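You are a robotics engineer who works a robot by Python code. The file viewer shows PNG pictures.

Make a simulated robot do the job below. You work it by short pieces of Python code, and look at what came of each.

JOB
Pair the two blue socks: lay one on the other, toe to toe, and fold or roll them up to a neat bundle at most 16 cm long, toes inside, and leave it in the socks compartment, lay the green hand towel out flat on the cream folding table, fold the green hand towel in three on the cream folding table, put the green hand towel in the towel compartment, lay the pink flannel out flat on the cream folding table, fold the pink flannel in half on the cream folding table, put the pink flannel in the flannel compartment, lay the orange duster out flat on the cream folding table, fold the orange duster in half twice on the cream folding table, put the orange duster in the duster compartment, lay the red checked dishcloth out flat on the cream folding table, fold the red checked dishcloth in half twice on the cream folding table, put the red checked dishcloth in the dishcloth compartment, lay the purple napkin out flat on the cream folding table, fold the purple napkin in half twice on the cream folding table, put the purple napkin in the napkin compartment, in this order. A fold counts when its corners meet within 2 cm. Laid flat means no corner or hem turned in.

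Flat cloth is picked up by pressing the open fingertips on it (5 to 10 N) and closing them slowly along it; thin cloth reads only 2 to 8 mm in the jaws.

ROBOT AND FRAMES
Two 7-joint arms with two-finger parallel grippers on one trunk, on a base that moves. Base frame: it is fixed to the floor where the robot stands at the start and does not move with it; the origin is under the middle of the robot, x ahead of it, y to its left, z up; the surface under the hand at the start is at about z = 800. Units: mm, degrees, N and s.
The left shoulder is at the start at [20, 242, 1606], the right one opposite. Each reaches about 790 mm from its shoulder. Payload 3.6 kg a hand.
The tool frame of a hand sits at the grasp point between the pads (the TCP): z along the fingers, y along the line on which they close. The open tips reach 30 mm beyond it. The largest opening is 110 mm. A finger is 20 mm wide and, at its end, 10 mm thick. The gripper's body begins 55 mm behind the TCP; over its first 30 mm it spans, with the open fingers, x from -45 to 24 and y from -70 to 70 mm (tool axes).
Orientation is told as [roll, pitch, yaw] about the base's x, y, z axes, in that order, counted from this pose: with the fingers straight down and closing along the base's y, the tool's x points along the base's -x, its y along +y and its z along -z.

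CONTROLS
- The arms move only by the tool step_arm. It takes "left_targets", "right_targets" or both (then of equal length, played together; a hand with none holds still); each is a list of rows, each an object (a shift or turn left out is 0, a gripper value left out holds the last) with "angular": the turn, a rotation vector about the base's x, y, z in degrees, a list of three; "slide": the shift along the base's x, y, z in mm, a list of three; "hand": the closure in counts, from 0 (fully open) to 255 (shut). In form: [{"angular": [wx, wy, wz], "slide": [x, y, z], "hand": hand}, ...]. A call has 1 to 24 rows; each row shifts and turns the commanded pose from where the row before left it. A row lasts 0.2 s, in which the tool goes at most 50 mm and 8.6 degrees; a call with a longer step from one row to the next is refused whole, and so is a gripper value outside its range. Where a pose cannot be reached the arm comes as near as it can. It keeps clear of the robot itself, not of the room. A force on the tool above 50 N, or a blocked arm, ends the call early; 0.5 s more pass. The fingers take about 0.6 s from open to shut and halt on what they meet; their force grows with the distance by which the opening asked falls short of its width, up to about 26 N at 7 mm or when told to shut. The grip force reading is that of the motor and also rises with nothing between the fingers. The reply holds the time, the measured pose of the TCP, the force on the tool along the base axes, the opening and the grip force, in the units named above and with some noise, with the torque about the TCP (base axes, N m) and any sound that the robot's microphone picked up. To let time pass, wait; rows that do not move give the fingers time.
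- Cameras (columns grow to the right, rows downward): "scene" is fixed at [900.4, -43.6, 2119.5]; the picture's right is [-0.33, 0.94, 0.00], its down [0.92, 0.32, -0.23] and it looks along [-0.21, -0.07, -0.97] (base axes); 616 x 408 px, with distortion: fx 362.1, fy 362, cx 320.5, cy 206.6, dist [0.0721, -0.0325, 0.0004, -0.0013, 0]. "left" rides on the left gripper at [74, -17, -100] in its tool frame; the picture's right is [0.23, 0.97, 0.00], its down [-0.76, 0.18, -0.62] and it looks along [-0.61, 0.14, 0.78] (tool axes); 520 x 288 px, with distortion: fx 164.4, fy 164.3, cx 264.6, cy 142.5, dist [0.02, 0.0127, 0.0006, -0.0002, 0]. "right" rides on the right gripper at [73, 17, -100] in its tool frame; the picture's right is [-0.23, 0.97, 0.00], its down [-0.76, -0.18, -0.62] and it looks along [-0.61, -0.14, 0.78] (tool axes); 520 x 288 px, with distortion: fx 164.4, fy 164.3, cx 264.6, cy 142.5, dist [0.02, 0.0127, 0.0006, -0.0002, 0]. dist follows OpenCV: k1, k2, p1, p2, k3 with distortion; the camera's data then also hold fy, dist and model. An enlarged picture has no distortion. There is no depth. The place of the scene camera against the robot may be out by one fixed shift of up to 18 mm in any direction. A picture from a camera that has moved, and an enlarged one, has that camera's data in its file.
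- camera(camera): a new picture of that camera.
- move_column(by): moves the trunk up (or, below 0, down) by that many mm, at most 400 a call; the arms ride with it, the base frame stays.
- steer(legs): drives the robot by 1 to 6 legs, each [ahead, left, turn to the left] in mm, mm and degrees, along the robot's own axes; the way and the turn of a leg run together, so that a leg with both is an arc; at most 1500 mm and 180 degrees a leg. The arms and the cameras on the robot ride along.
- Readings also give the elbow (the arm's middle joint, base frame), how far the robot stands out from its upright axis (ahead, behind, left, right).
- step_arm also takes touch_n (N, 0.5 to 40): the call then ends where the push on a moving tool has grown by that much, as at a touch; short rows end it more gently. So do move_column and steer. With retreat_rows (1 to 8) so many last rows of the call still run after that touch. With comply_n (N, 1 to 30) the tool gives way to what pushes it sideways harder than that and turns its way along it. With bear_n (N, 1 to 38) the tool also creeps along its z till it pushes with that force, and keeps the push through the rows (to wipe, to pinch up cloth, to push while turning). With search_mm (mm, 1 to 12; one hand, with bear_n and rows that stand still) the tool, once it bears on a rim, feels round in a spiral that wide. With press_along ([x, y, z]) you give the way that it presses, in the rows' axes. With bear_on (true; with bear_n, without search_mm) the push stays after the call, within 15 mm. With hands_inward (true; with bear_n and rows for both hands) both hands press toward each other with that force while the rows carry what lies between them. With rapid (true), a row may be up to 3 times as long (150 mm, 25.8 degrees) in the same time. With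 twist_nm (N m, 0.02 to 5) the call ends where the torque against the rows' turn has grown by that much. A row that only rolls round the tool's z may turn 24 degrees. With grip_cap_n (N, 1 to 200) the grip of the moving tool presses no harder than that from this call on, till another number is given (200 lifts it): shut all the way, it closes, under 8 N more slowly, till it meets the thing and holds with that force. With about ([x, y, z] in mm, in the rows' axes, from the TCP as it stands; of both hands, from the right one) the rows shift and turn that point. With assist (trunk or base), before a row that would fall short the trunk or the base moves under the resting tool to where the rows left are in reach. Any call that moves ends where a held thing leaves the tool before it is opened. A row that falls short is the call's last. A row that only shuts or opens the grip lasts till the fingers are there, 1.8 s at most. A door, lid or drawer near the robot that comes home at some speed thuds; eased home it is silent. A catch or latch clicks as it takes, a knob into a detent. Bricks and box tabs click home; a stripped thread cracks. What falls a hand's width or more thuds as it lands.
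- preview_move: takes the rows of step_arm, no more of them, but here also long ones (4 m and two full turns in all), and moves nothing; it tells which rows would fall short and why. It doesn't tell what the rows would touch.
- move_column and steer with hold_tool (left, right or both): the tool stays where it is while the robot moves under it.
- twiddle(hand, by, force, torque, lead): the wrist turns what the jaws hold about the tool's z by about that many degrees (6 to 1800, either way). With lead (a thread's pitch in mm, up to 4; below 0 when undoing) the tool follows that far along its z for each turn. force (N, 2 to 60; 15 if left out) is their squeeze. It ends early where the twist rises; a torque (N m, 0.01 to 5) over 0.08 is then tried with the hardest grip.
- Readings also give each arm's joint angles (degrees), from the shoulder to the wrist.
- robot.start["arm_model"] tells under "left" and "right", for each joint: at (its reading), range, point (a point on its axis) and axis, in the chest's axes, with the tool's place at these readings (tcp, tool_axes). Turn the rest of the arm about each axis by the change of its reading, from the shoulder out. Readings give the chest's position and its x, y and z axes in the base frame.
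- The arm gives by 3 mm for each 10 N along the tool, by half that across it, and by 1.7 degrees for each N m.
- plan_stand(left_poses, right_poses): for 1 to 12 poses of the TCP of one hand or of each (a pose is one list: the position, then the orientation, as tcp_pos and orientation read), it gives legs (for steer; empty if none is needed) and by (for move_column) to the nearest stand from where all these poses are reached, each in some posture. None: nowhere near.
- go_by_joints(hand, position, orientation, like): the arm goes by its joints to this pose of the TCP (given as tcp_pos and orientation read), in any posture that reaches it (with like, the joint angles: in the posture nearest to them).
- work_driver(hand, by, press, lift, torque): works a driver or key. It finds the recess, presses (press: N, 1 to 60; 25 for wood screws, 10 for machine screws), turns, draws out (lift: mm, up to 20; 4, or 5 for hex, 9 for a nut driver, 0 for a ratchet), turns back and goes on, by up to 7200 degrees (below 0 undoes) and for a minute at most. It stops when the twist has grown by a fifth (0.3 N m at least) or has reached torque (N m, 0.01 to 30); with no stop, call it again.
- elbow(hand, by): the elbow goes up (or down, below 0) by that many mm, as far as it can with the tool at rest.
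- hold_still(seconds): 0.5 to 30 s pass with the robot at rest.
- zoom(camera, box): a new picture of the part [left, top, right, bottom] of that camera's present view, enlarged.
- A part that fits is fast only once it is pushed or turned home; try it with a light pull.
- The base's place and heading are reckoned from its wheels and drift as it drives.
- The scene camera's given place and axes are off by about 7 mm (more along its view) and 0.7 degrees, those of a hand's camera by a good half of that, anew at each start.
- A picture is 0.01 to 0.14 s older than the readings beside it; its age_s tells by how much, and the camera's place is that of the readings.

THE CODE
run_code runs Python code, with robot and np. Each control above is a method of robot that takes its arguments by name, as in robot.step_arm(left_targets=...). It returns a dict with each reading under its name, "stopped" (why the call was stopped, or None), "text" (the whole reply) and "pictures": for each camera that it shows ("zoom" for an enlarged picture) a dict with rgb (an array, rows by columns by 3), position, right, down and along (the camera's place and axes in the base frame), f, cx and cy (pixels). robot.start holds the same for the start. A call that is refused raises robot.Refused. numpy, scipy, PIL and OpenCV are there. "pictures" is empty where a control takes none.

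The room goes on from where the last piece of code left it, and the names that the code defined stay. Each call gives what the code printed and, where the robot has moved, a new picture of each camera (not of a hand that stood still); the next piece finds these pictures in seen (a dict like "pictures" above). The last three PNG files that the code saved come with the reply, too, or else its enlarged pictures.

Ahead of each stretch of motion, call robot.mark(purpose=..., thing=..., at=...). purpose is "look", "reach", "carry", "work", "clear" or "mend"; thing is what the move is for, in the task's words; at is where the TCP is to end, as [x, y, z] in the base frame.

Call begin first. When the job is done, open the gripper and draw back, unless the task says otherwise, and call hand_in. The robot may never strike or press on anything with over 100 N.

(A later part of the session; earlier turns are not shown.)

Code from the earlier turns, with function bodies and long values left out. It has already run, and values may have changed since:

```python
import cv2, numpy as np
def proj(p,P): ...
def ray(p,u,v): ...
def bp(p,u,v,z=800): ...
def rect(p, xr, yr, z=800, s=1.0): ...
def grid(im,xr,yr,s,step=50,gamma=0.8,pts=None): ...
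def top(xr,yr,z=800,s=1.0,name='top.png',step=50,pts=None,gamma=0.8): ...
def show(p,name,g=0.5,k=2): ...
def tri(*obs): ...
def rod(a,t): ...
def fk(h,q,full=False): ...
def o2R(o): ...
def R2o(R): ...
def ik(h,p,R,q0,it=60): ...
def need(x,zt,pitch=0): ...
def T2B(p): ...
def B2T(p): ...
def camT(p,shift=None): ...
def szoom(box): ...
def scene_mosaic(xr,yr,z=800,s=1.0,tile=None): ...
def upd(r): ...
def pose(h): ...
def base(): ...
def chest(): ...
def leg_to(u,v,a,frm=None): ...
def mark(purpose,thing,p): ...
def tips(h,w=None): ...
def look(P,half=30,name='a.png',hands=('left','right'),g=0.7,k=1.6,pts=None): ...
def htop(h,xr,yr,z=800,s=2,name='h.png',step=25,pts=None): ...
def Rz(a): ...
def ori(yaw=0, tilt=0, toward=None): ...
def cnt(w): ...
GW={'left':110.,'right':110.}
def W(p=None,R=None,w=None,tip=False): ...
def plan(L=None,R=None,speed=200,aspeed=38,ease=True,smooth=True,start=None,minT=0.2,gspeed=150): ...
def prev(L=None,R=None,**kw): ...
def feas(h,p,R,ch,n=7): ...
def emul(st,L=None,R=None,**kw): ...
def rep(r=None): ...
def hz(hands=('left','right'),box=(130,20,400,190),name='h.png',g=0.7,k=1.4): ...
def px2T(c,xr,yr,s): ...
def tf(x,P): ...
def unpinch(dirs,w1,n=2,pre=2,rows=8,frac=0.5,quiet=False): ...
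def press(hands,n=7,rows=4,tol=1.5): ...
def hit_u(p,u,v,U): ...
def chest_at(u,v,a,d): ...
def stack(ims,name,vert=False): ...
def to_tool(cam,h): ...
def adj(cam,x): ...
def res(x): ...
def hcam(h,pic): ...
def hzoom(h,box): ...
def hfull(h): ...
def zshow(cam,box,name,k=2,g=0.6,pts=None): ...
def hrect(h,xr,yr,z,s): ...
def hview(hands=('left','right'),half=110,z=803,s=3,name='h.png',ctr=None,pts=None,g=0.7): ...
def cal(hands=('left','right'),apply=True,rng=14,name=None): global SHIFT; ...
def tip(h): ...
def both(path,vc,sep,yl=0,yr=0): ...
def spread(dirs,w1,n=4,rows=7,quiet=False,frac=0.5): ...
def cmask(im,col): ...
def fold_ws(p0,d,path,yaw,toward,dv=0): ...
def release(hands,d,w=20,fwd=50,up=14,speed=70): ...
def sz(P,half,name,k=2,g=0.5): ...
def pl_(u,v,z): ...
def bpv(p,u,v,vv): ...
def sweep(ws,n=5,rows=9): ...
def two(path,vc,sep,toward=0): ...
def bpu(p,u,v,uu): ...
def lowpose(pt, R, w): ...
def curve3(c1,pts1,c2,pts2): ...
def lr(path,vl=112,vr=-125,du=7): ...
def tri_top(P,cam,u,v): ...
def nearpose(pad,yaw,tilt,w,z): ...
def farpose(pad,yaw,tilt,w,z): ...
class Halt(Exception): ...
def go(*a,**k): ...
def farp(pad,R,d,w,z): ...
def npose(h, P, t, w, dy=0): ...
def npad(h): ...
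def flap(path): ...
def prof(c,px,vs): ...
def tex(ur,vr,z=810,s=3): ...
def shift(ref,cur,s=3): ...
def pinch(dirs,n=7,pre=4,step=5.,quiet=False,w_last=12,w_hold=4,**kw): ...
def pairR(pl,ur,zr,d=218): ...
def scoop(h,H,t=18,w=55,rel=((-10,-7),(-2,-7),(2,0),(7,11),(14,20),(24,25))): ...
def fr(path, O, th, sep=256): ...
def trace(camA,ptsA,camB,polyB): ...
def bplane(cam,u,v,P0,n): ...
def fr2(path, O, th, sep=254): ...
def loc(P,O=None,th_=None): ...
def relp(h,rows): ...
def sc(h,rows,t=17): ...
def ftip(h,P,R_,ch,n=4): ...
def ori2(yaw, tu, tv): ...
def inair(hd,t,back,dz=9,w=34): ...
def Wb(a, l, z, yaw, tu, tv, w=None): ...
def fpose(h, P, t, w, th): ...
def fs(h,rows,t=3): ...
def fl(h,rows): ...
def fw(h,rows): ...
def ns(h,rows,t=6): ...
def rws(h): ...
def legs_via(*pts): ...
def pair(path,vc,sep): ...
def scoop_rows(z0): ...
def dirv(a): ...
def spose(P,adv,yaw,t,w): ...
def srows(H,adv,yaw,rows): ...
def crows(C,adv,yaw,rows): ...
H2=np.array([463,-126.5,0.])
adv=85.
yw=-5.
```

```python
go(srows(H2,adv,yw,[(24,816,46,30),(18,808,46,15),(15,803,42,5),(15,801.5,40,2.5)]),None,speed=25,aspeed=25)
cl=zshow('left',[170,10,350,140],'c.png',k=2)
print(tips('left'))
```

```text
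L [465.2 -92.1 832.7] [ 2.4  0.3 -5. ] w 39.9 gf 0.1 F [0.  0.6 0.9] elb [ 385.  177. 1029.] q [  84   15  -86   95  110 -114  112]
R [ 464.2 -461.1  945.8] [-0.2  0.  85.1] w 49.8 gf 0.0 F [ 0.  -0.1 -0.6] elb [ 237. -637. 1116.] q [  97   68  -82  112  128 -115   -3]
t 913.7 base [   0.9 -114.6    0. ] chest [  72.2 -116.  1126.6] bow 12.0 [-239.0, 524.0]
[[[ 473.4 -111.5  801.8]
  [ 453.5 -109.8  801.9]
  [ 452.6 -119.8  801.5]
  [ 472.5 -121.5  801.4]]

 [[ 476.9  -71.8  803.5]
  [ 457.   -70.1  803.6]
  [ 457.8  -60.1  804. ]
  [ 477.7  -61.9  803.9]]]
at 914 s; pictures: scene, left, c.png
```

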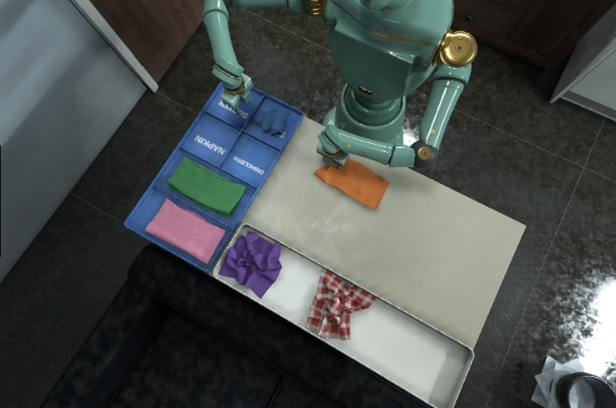

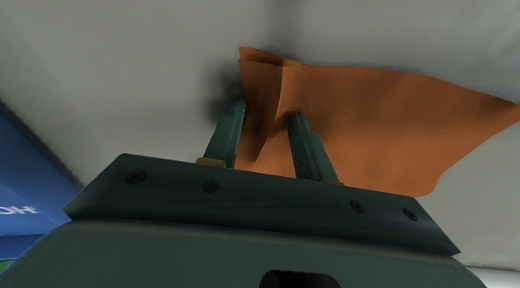

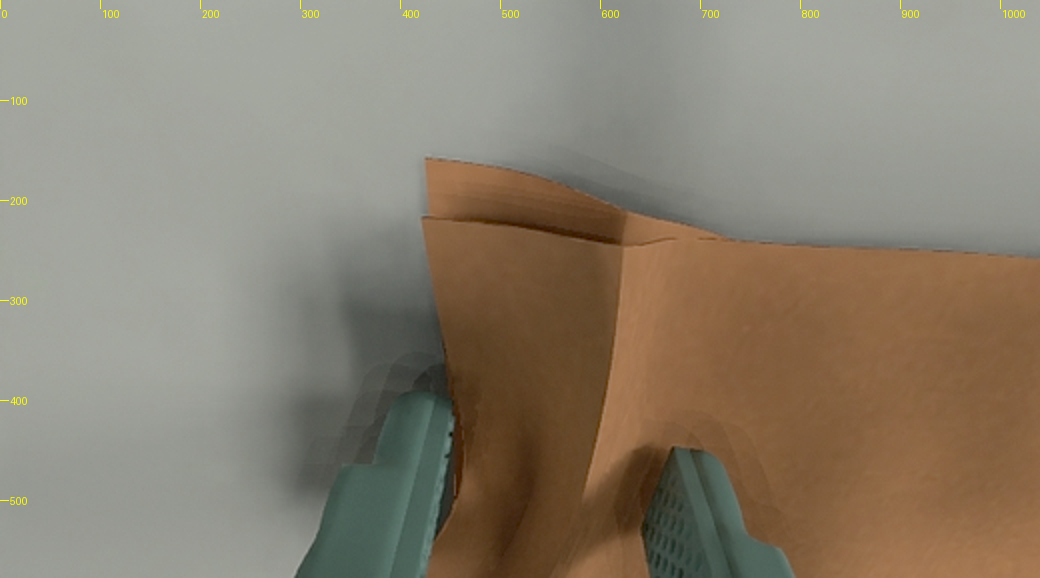

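```python
mark('work','orange duster',[467,-74,833])
r=pinch({'left':dirv(adv)},n=3,pre=1,step=5)
cl=zshow('left',[170,10,350,140],'c.png',k=2)
top((380,630),(-200,200),803,2.6,'a.png');print(tip('left'))
```

```text
L [467.3 -75.3 832.9] [ 2.3  0.1 -4.8] w 4.2 gf 7.0 F [-1.4 -0.6  4.7] elb [ 381.  195. 1030.] q [  83   18  -86   97  109 -114  111]
R [ 464.1 -461.   945.8] [-0.2  0.  85.1] w 49.8 gf 0.1 F [ 0.8  0.4 -0.4] elb [ 237. -637. 1116.] q [  97   68  -82  112  128 -115   -3]
t 915.8 base [   0.9 -114.6    0. ] chest [  72.  -116.  1126.6] bow 12.0 [-239.0, 524.0]
[467.3 -74.1 802.9]
at 916 s; pictures: scene, left, c.png, a.png
```

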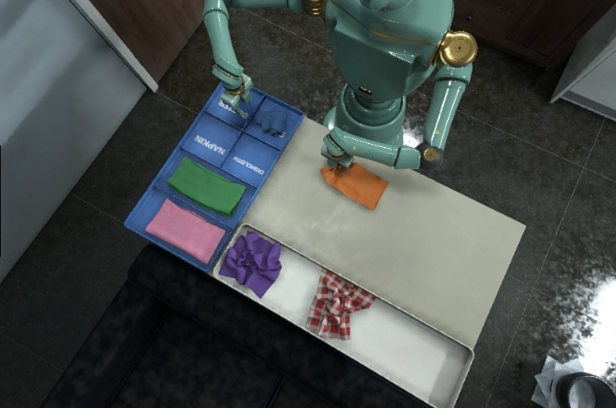

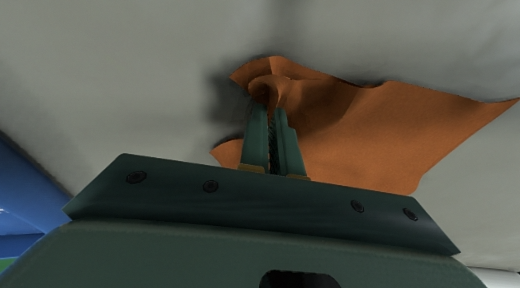

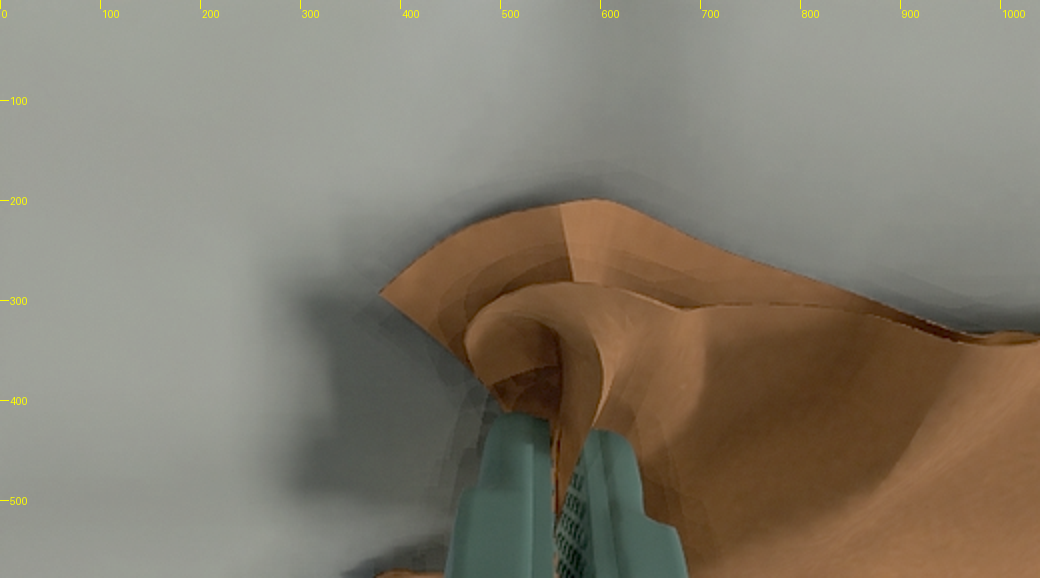

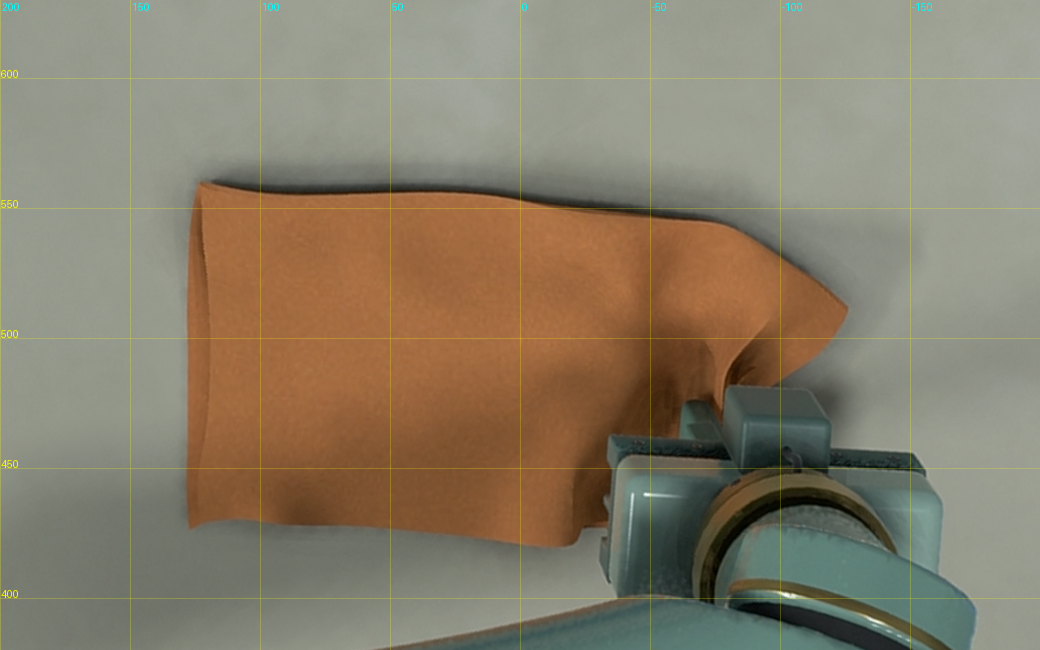

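```python
C=np.array([478,128,0.])
GW['left']=0
mark('work','orange duster',[470,-70,880])
try: go([W([468,-76,825],ori(-5,0),tip=True),W([469,-68,848],ori(-5,0),tip=True)],None,speed=50)
except Halt as ex: print('halt',ex)
cl=zshow('left',[130,10,410,170],'c.png',k=2)
top((380,630),(-200,200),803,2.6,'a.png');sz([466,-70,830],35,'b.png');
```

```text
L [469.4 -67.8 877.3] [ 0.2 -0.2 -5.3] w 4.2 gf 7.1 F [ 0.2 -0.5 -0.1] elb [ 386.  209. 1055.] q [  88   21  -84  101  116 -115  112]
R [ 464.1 -460.9  945.8] [-0.2  0.  85.1] w 49.8 gf 0.2 F [-0.3 -1.  -0.6] elb [ 237. -637. 1116.] q [  97   68  -82  112  128 -115   -3]
t 917.3 base [   0.9 -114.6    0. ] chest [  72.1 -115.9 1126.6] bow 12.0 [-240.0, 523.0]
at 917 s; pictures: scene, left, c.png, a.png, b.png
```

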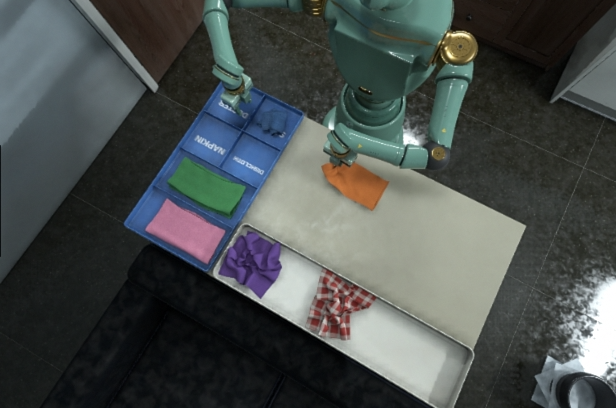

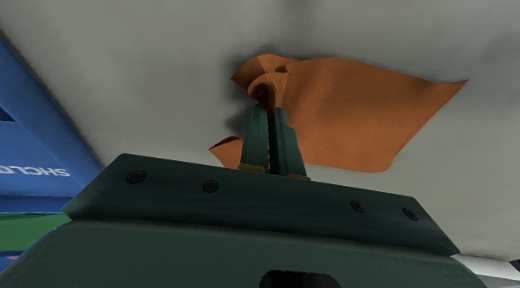

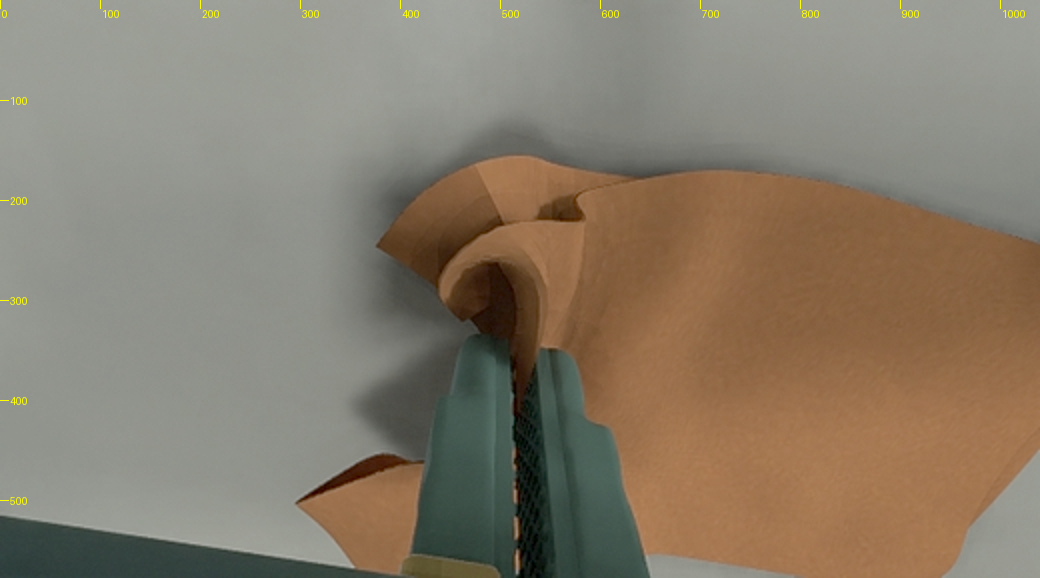

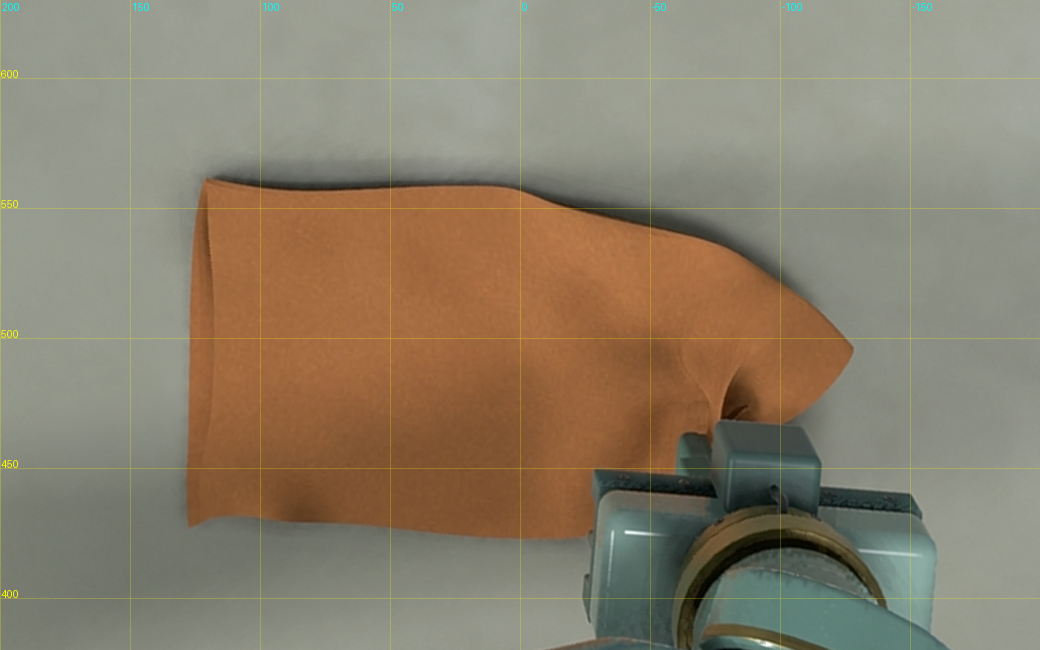

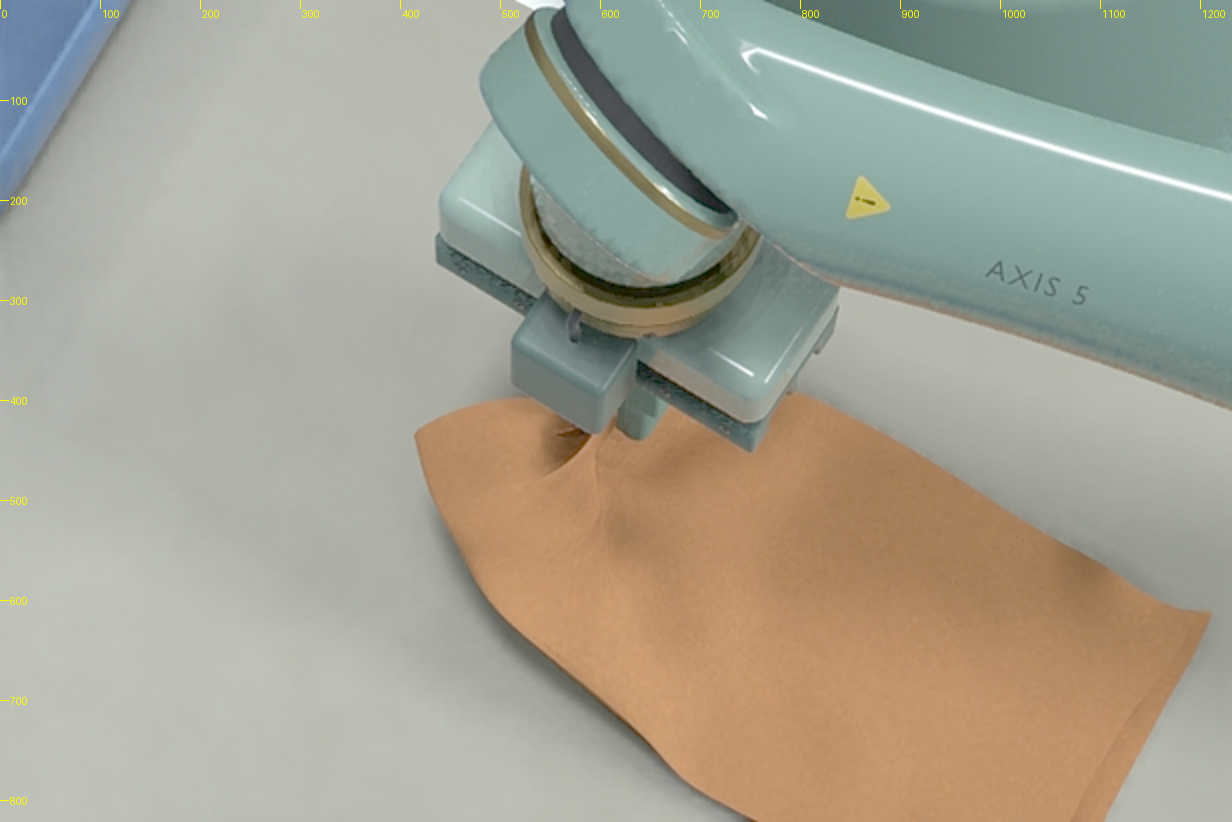

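```python
def P2(u,v,z,t,w=None,yaw=-4): return W([u,v,z],ori(yaw,t,yaw-90),w,tip=True)
pa=[P2(471,-42,868,6),P2(473,-4,876,18),P2(476,30,866,34),P2(478,52,848,48)]
print(prev(pa+[P2(479,72,822,60),P2(479,90,822,60,60)],None)[1][:300])
mark('work','orange duster',[478,74,868])
try: go(pa,None,speed=70)
except Halt as ex: print('halt',ex)
cl=zshow('left',[130,10,410,170],'c.png',k=2)
top((380,630),(-200,200),803,2.6,'a.png');sz([476,40,830],35,'b.png');
```

```text
every row is in reach
L [479.1  74.9 867.8] [-48.    0.4  -3.9] w 4.3 gf 6.7 F [ 0.5  0.3 -0.4] elb [244. 361. 986.] q [ 54  54 -49 101 130 -83  50]
R [ 464.1 -460.9  945.8] [-0.2  0.  85.1] w 49.8 gf 0.0 F [-0.4 -0.1  0.7] elb [ 236. -637. 1116.] q [  97   68  -82  112  128 -115   -3]
t 920.4 base [   0.9 -114.6    0. ] chest [  72.3 -116.2 1126.8] bow 12.0 [-240.0, 523.0]
at 921 s; pictures: scene, left, c.png, a.png, b.png
```

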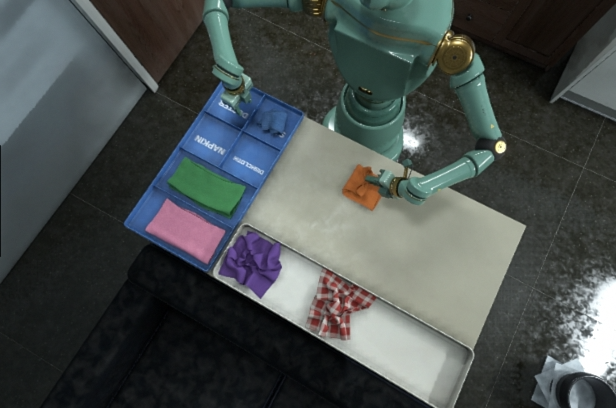

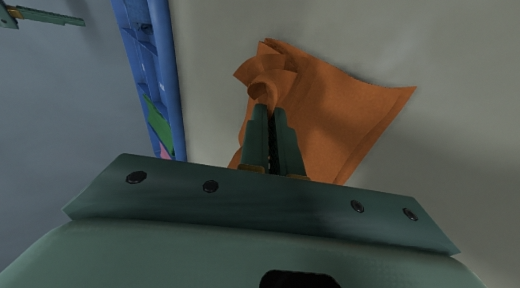

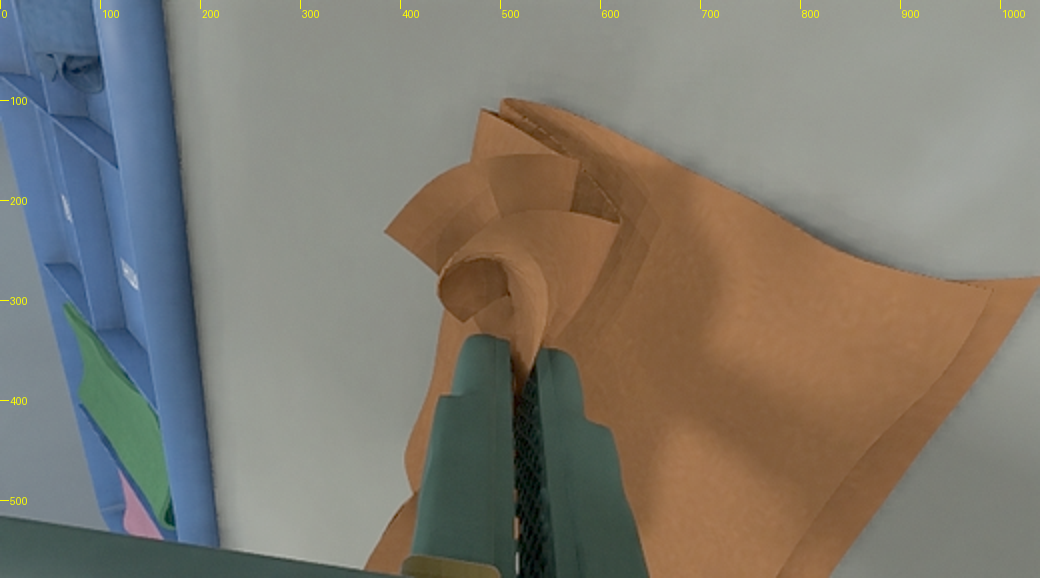

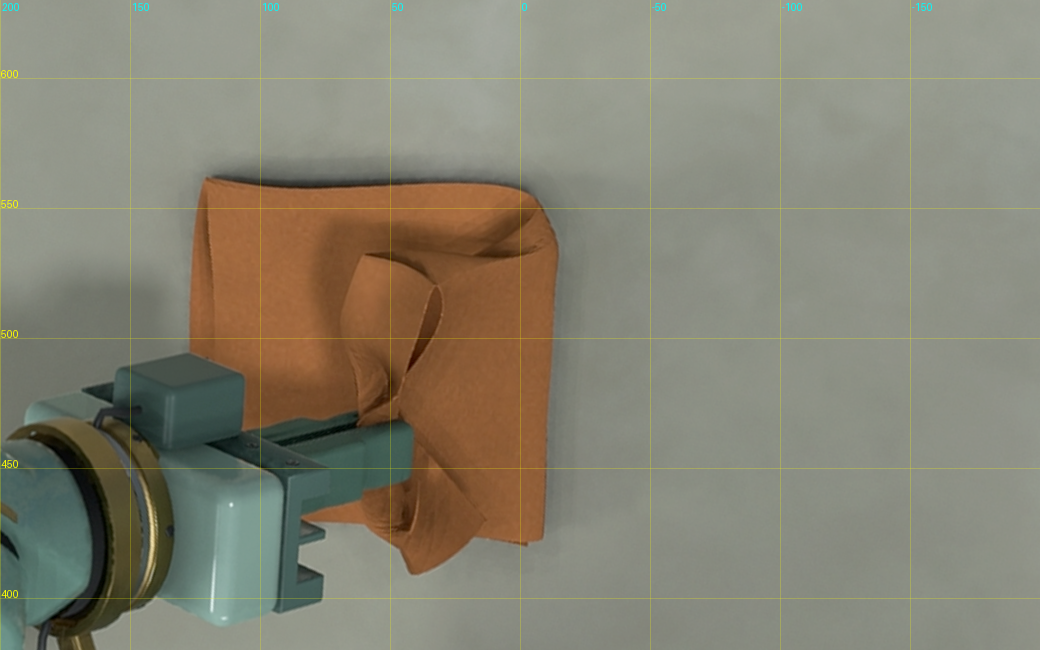

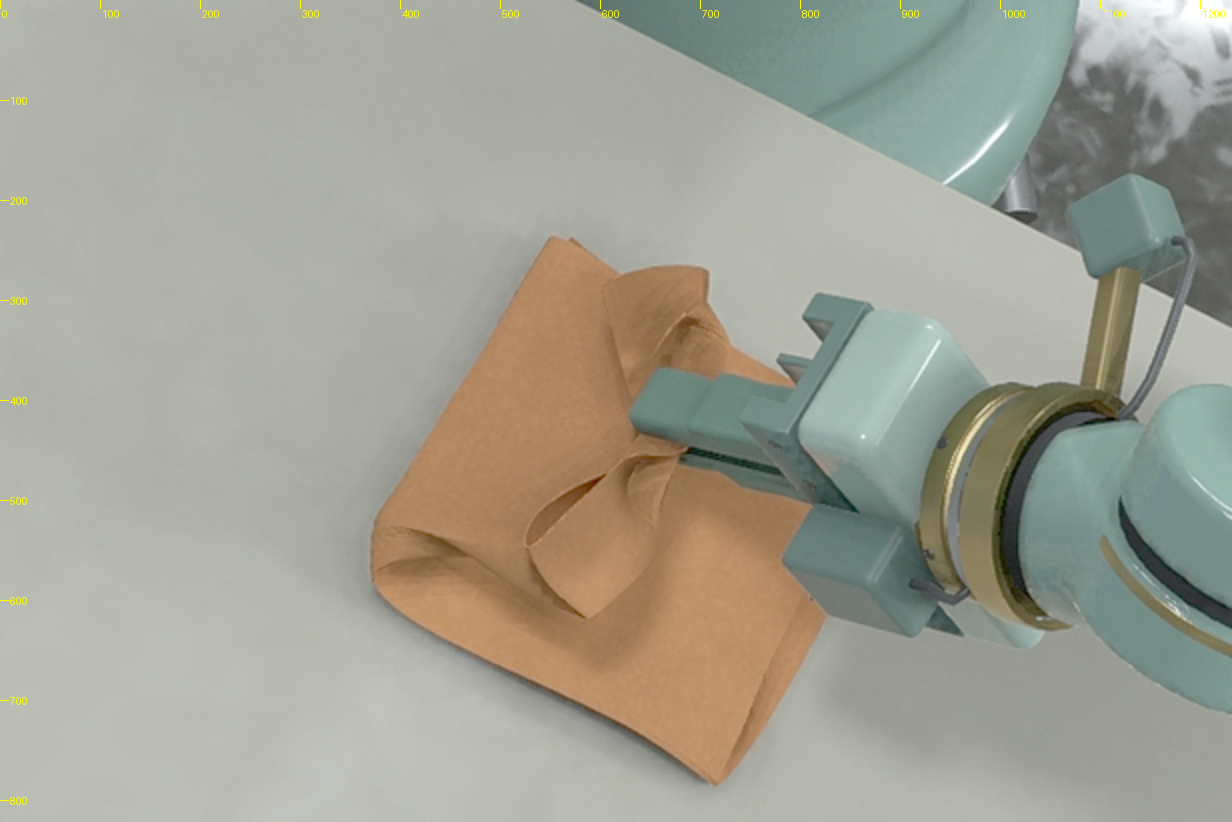

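```python
try: go([P2(480,66,834,56),P2(482,76,822,62)],None,speed=40)
except Halt as ex: print('halt',ex)
cl=zshow('left',[130,10,410,170],'c.png',k=2)
top((380,630),(-100,200),803,3.4,'a.png');sz([476,60,820],30,'b.png');print(tips('left'))
```

```text
L [484.5 102.2 835.2] [-62.    0.1  -4. ] w 4.2 gf 6.7 F [-0.6  0.2  0.3] elb [221. 357. 959.] q [ 45  52 -43  88 145 -85  30]
R [ 465.3 -459.3  945.1] [-0.2  0.  85.1] w 49.8 gf 0.2 F [-0.4 -0.4 -0.3] elb [ 234. -636. 1116.] q [  97   68  -82  112  128 -115   -3]
t 922.2 base [   0.9 -114.6    0. ] chest [  72.4 -116.1 1126.8] bow 12.0 [-240.0, 523.0]
[[[492.6  74.1 823. ]
  [472.6  75.5 823. ]
  [472.3  70.8 831.8]
  [492.3  69.4 831.8]]

 [[492.7  76.1 819.2]
  [472.7  77.5 819.3]
  [473.1  82.2 810.4]
  [493.   80.8 810.4]]]
at 922 s; pictures: scene, left, c.png, a.png, b.png
```

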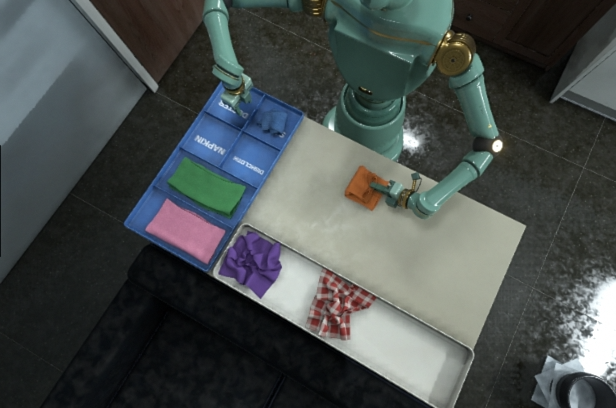

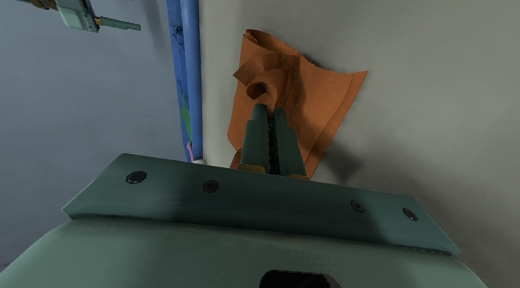

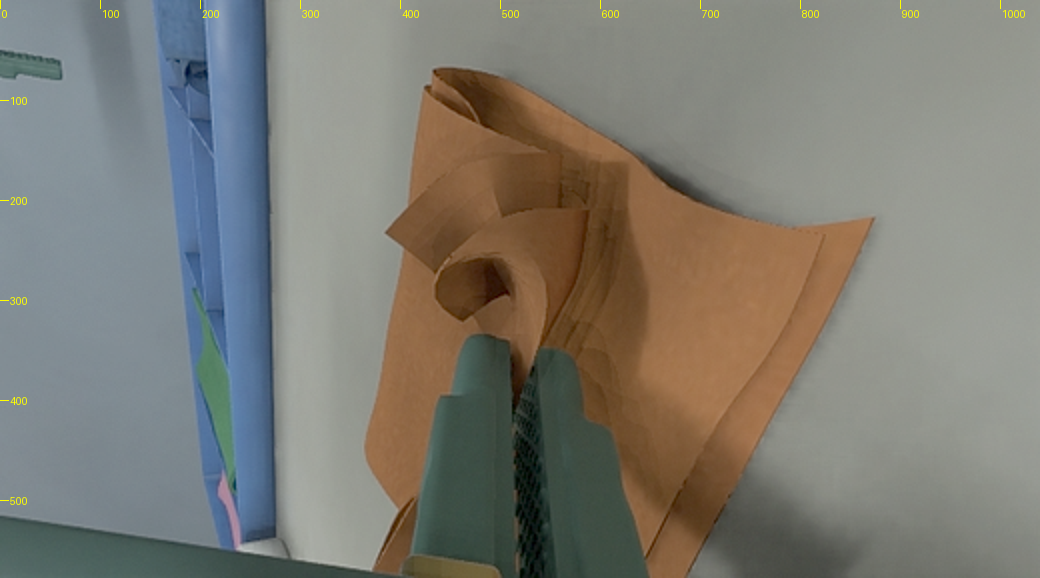

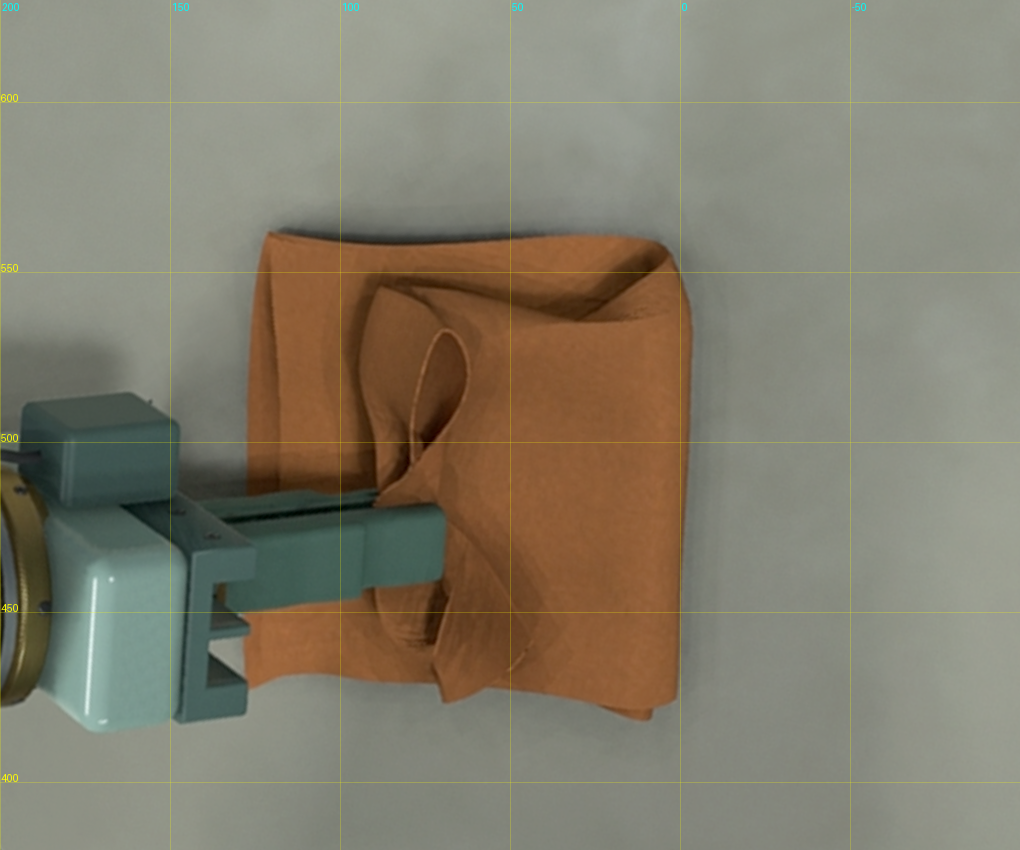

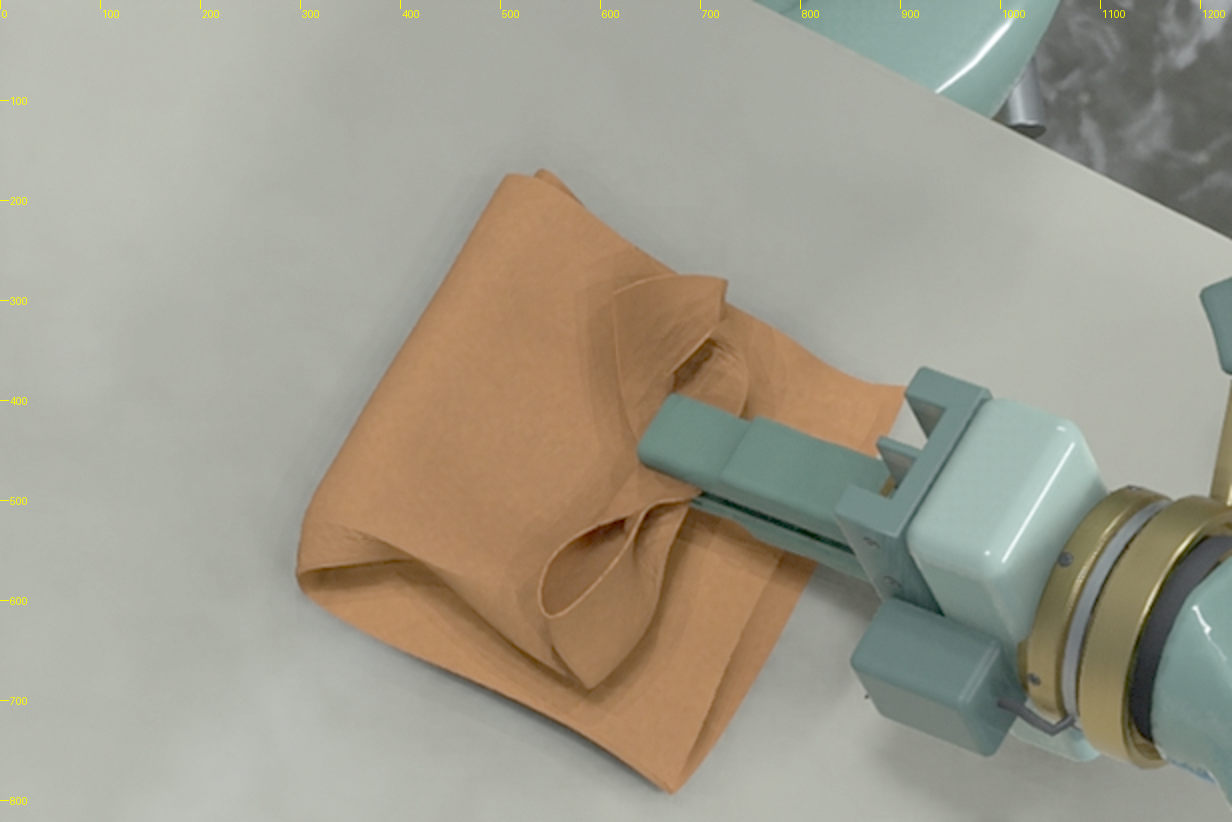

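```python
Pp=np.array([482.7,76.8,819.5])
mark('clear','orange duster',[485,115,862])
try: go([spose(Pp,-94,-4,61,20),spose(Pp+[0,1,0],-94,-4,58,56)],None,speed=60,gspeed=70)
except Halt as ex: print('halt',ex)
cl=zshow('left',[130,10,410,170],'c.png',k=2)
top((380,630),(-100,200),803,3.4,'a.png');
```

```text
L [482.1  88.1 859.2] [-58.1  -0.1  -4.1] w 56.3 gf 0.1 F [-0.3  0.4  0.3] elb [226. 363. 971.] q [ 48  53 -44  94 140 -83  38]
R [ 465.3 -459.3  945.1] [-0.2  0.  85.1] w 49.8 gf 0.1 F [-0.4  1.4  0.3] elb [ 234. -636. 1116.] q [  97   68  -82  112  128 -115   -3]
t 923.7 base [   0.9 -114.6    0. ] chest [  72.4 -116.1 1126.8] bow 12.0 [-240.0, 523.0]
at 924 s; pictures: scene, left, c.png, a.png
```

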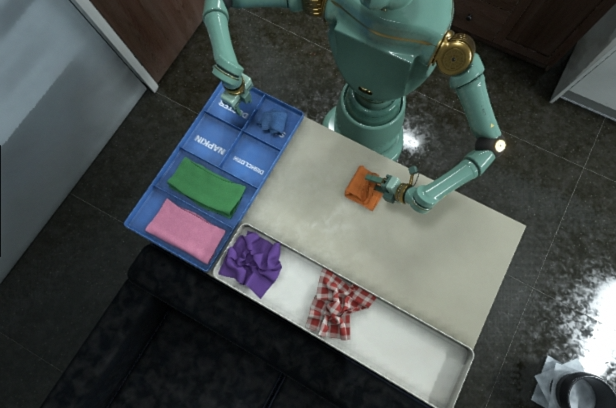

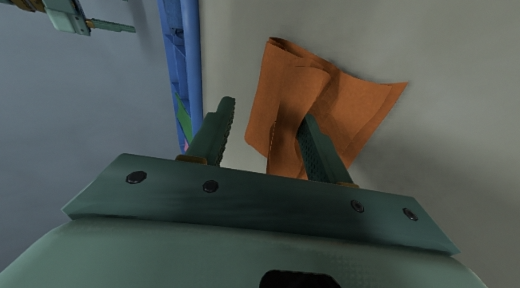

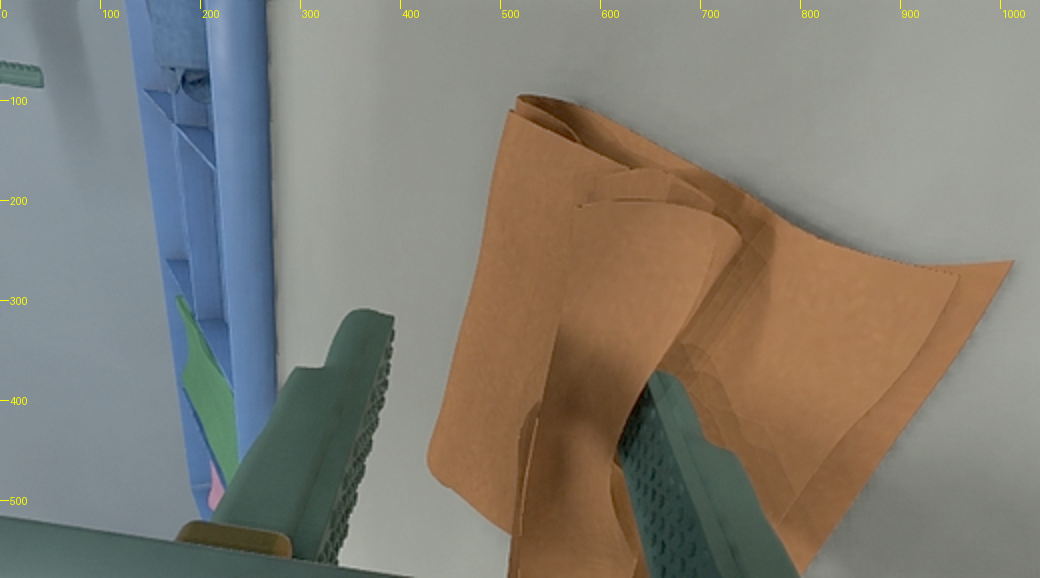

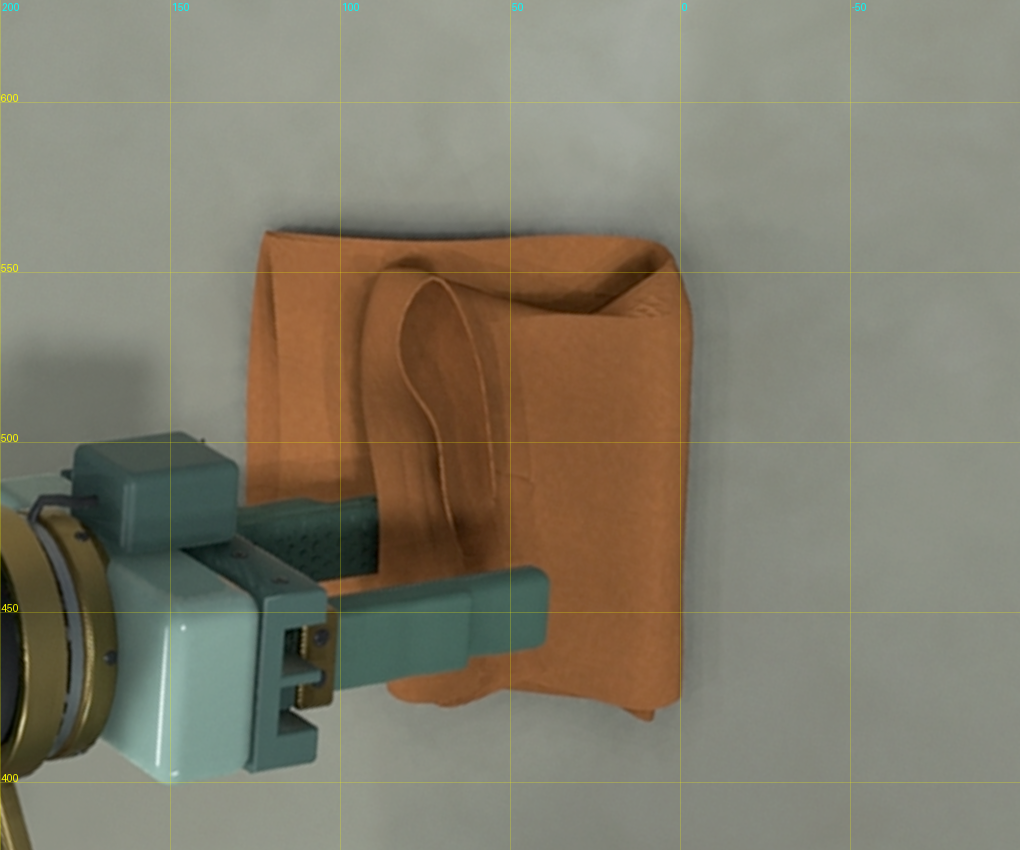

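```python
try: go([spose(Pp+[1,25,0],-94,-4,56,56),spose(Pp+[3,55,6],-94,-4,50,56),spose(Pp+[4,70,25],-94,-4,40,56)],None,speed=70)
except Halt as ex: print('halt',ex)
cl=zshow('left',[100,10,380,170],'c.png',k=2)
top((380,630),(-100,200),803,3.4,'a.png');
```

```text
L [487.5 145.1 885.9] [-39.6  -0.2  -3.8] w 56.3 gf 0.1 F [ 0.  -0.2  0.3] elb [ 235.  386. 1018.] q [ 59  60 -49  98 134 -93  51]
R [ 465.2 -459.4  945. ] [-0.2  0.  85.1] w 49.8 gf 0.1 F [-0.5  0.1 -0.3] elb [ 234. -636. 1116.] q [  97   68  -82  112  128 -115   -3]
t 925.6 base [   0.9 -114.6    0. ] chest [  72.3 -116.2 1126.8] bow 12.0 [-240.0, 523.0]
at 926 s; pictures: scene, left, c.png, a.png
```

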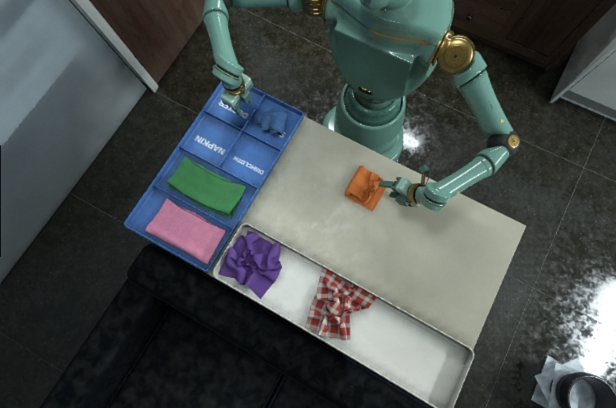

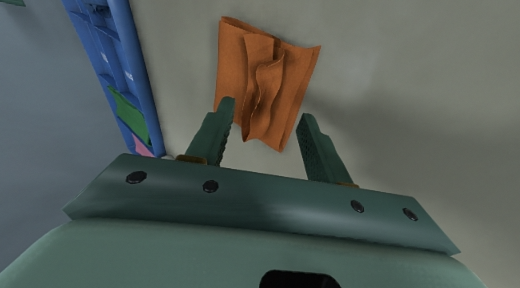

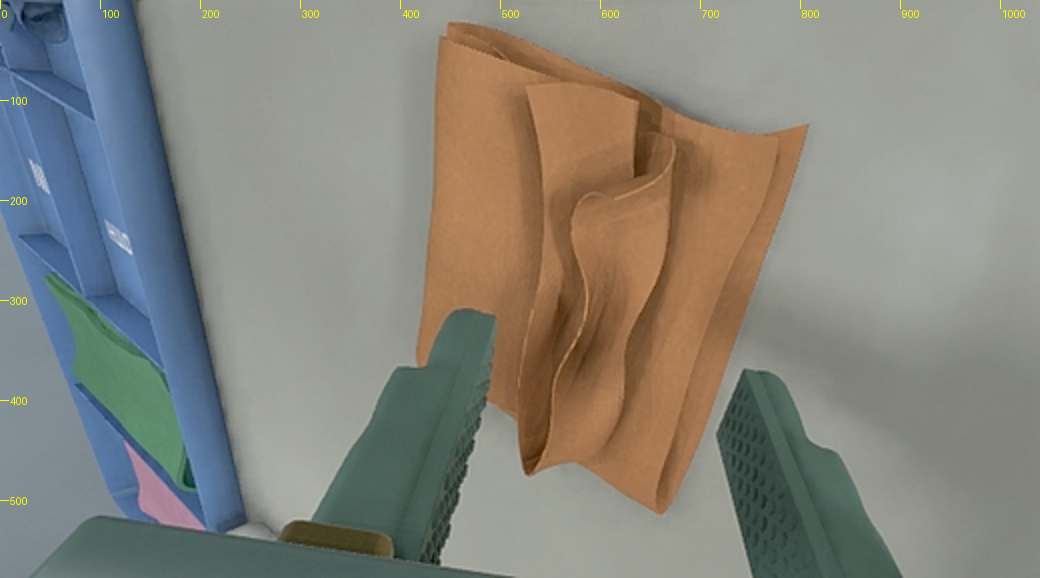

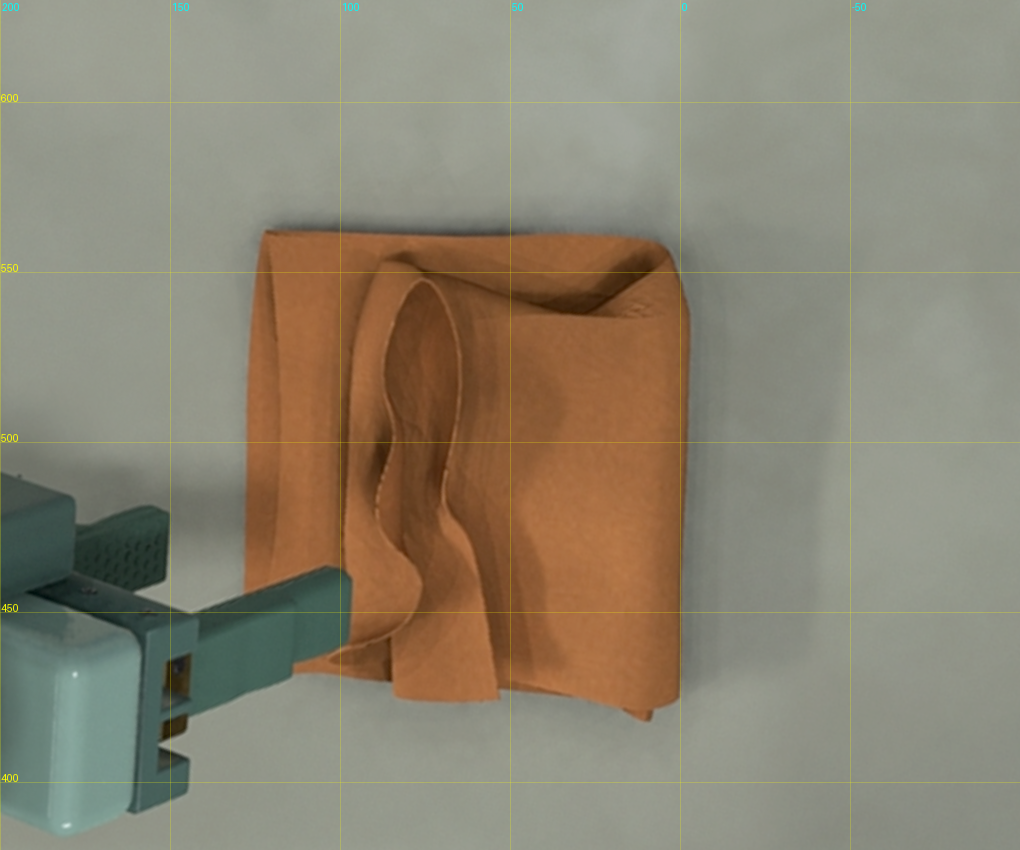

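```python
cs=sz([490,70,815],24,'b.png')
cl=zshow('left',[200,10,350,160],'c.png',k=2)
```

```text
at 926 s; pictures: b.png, c.png
```

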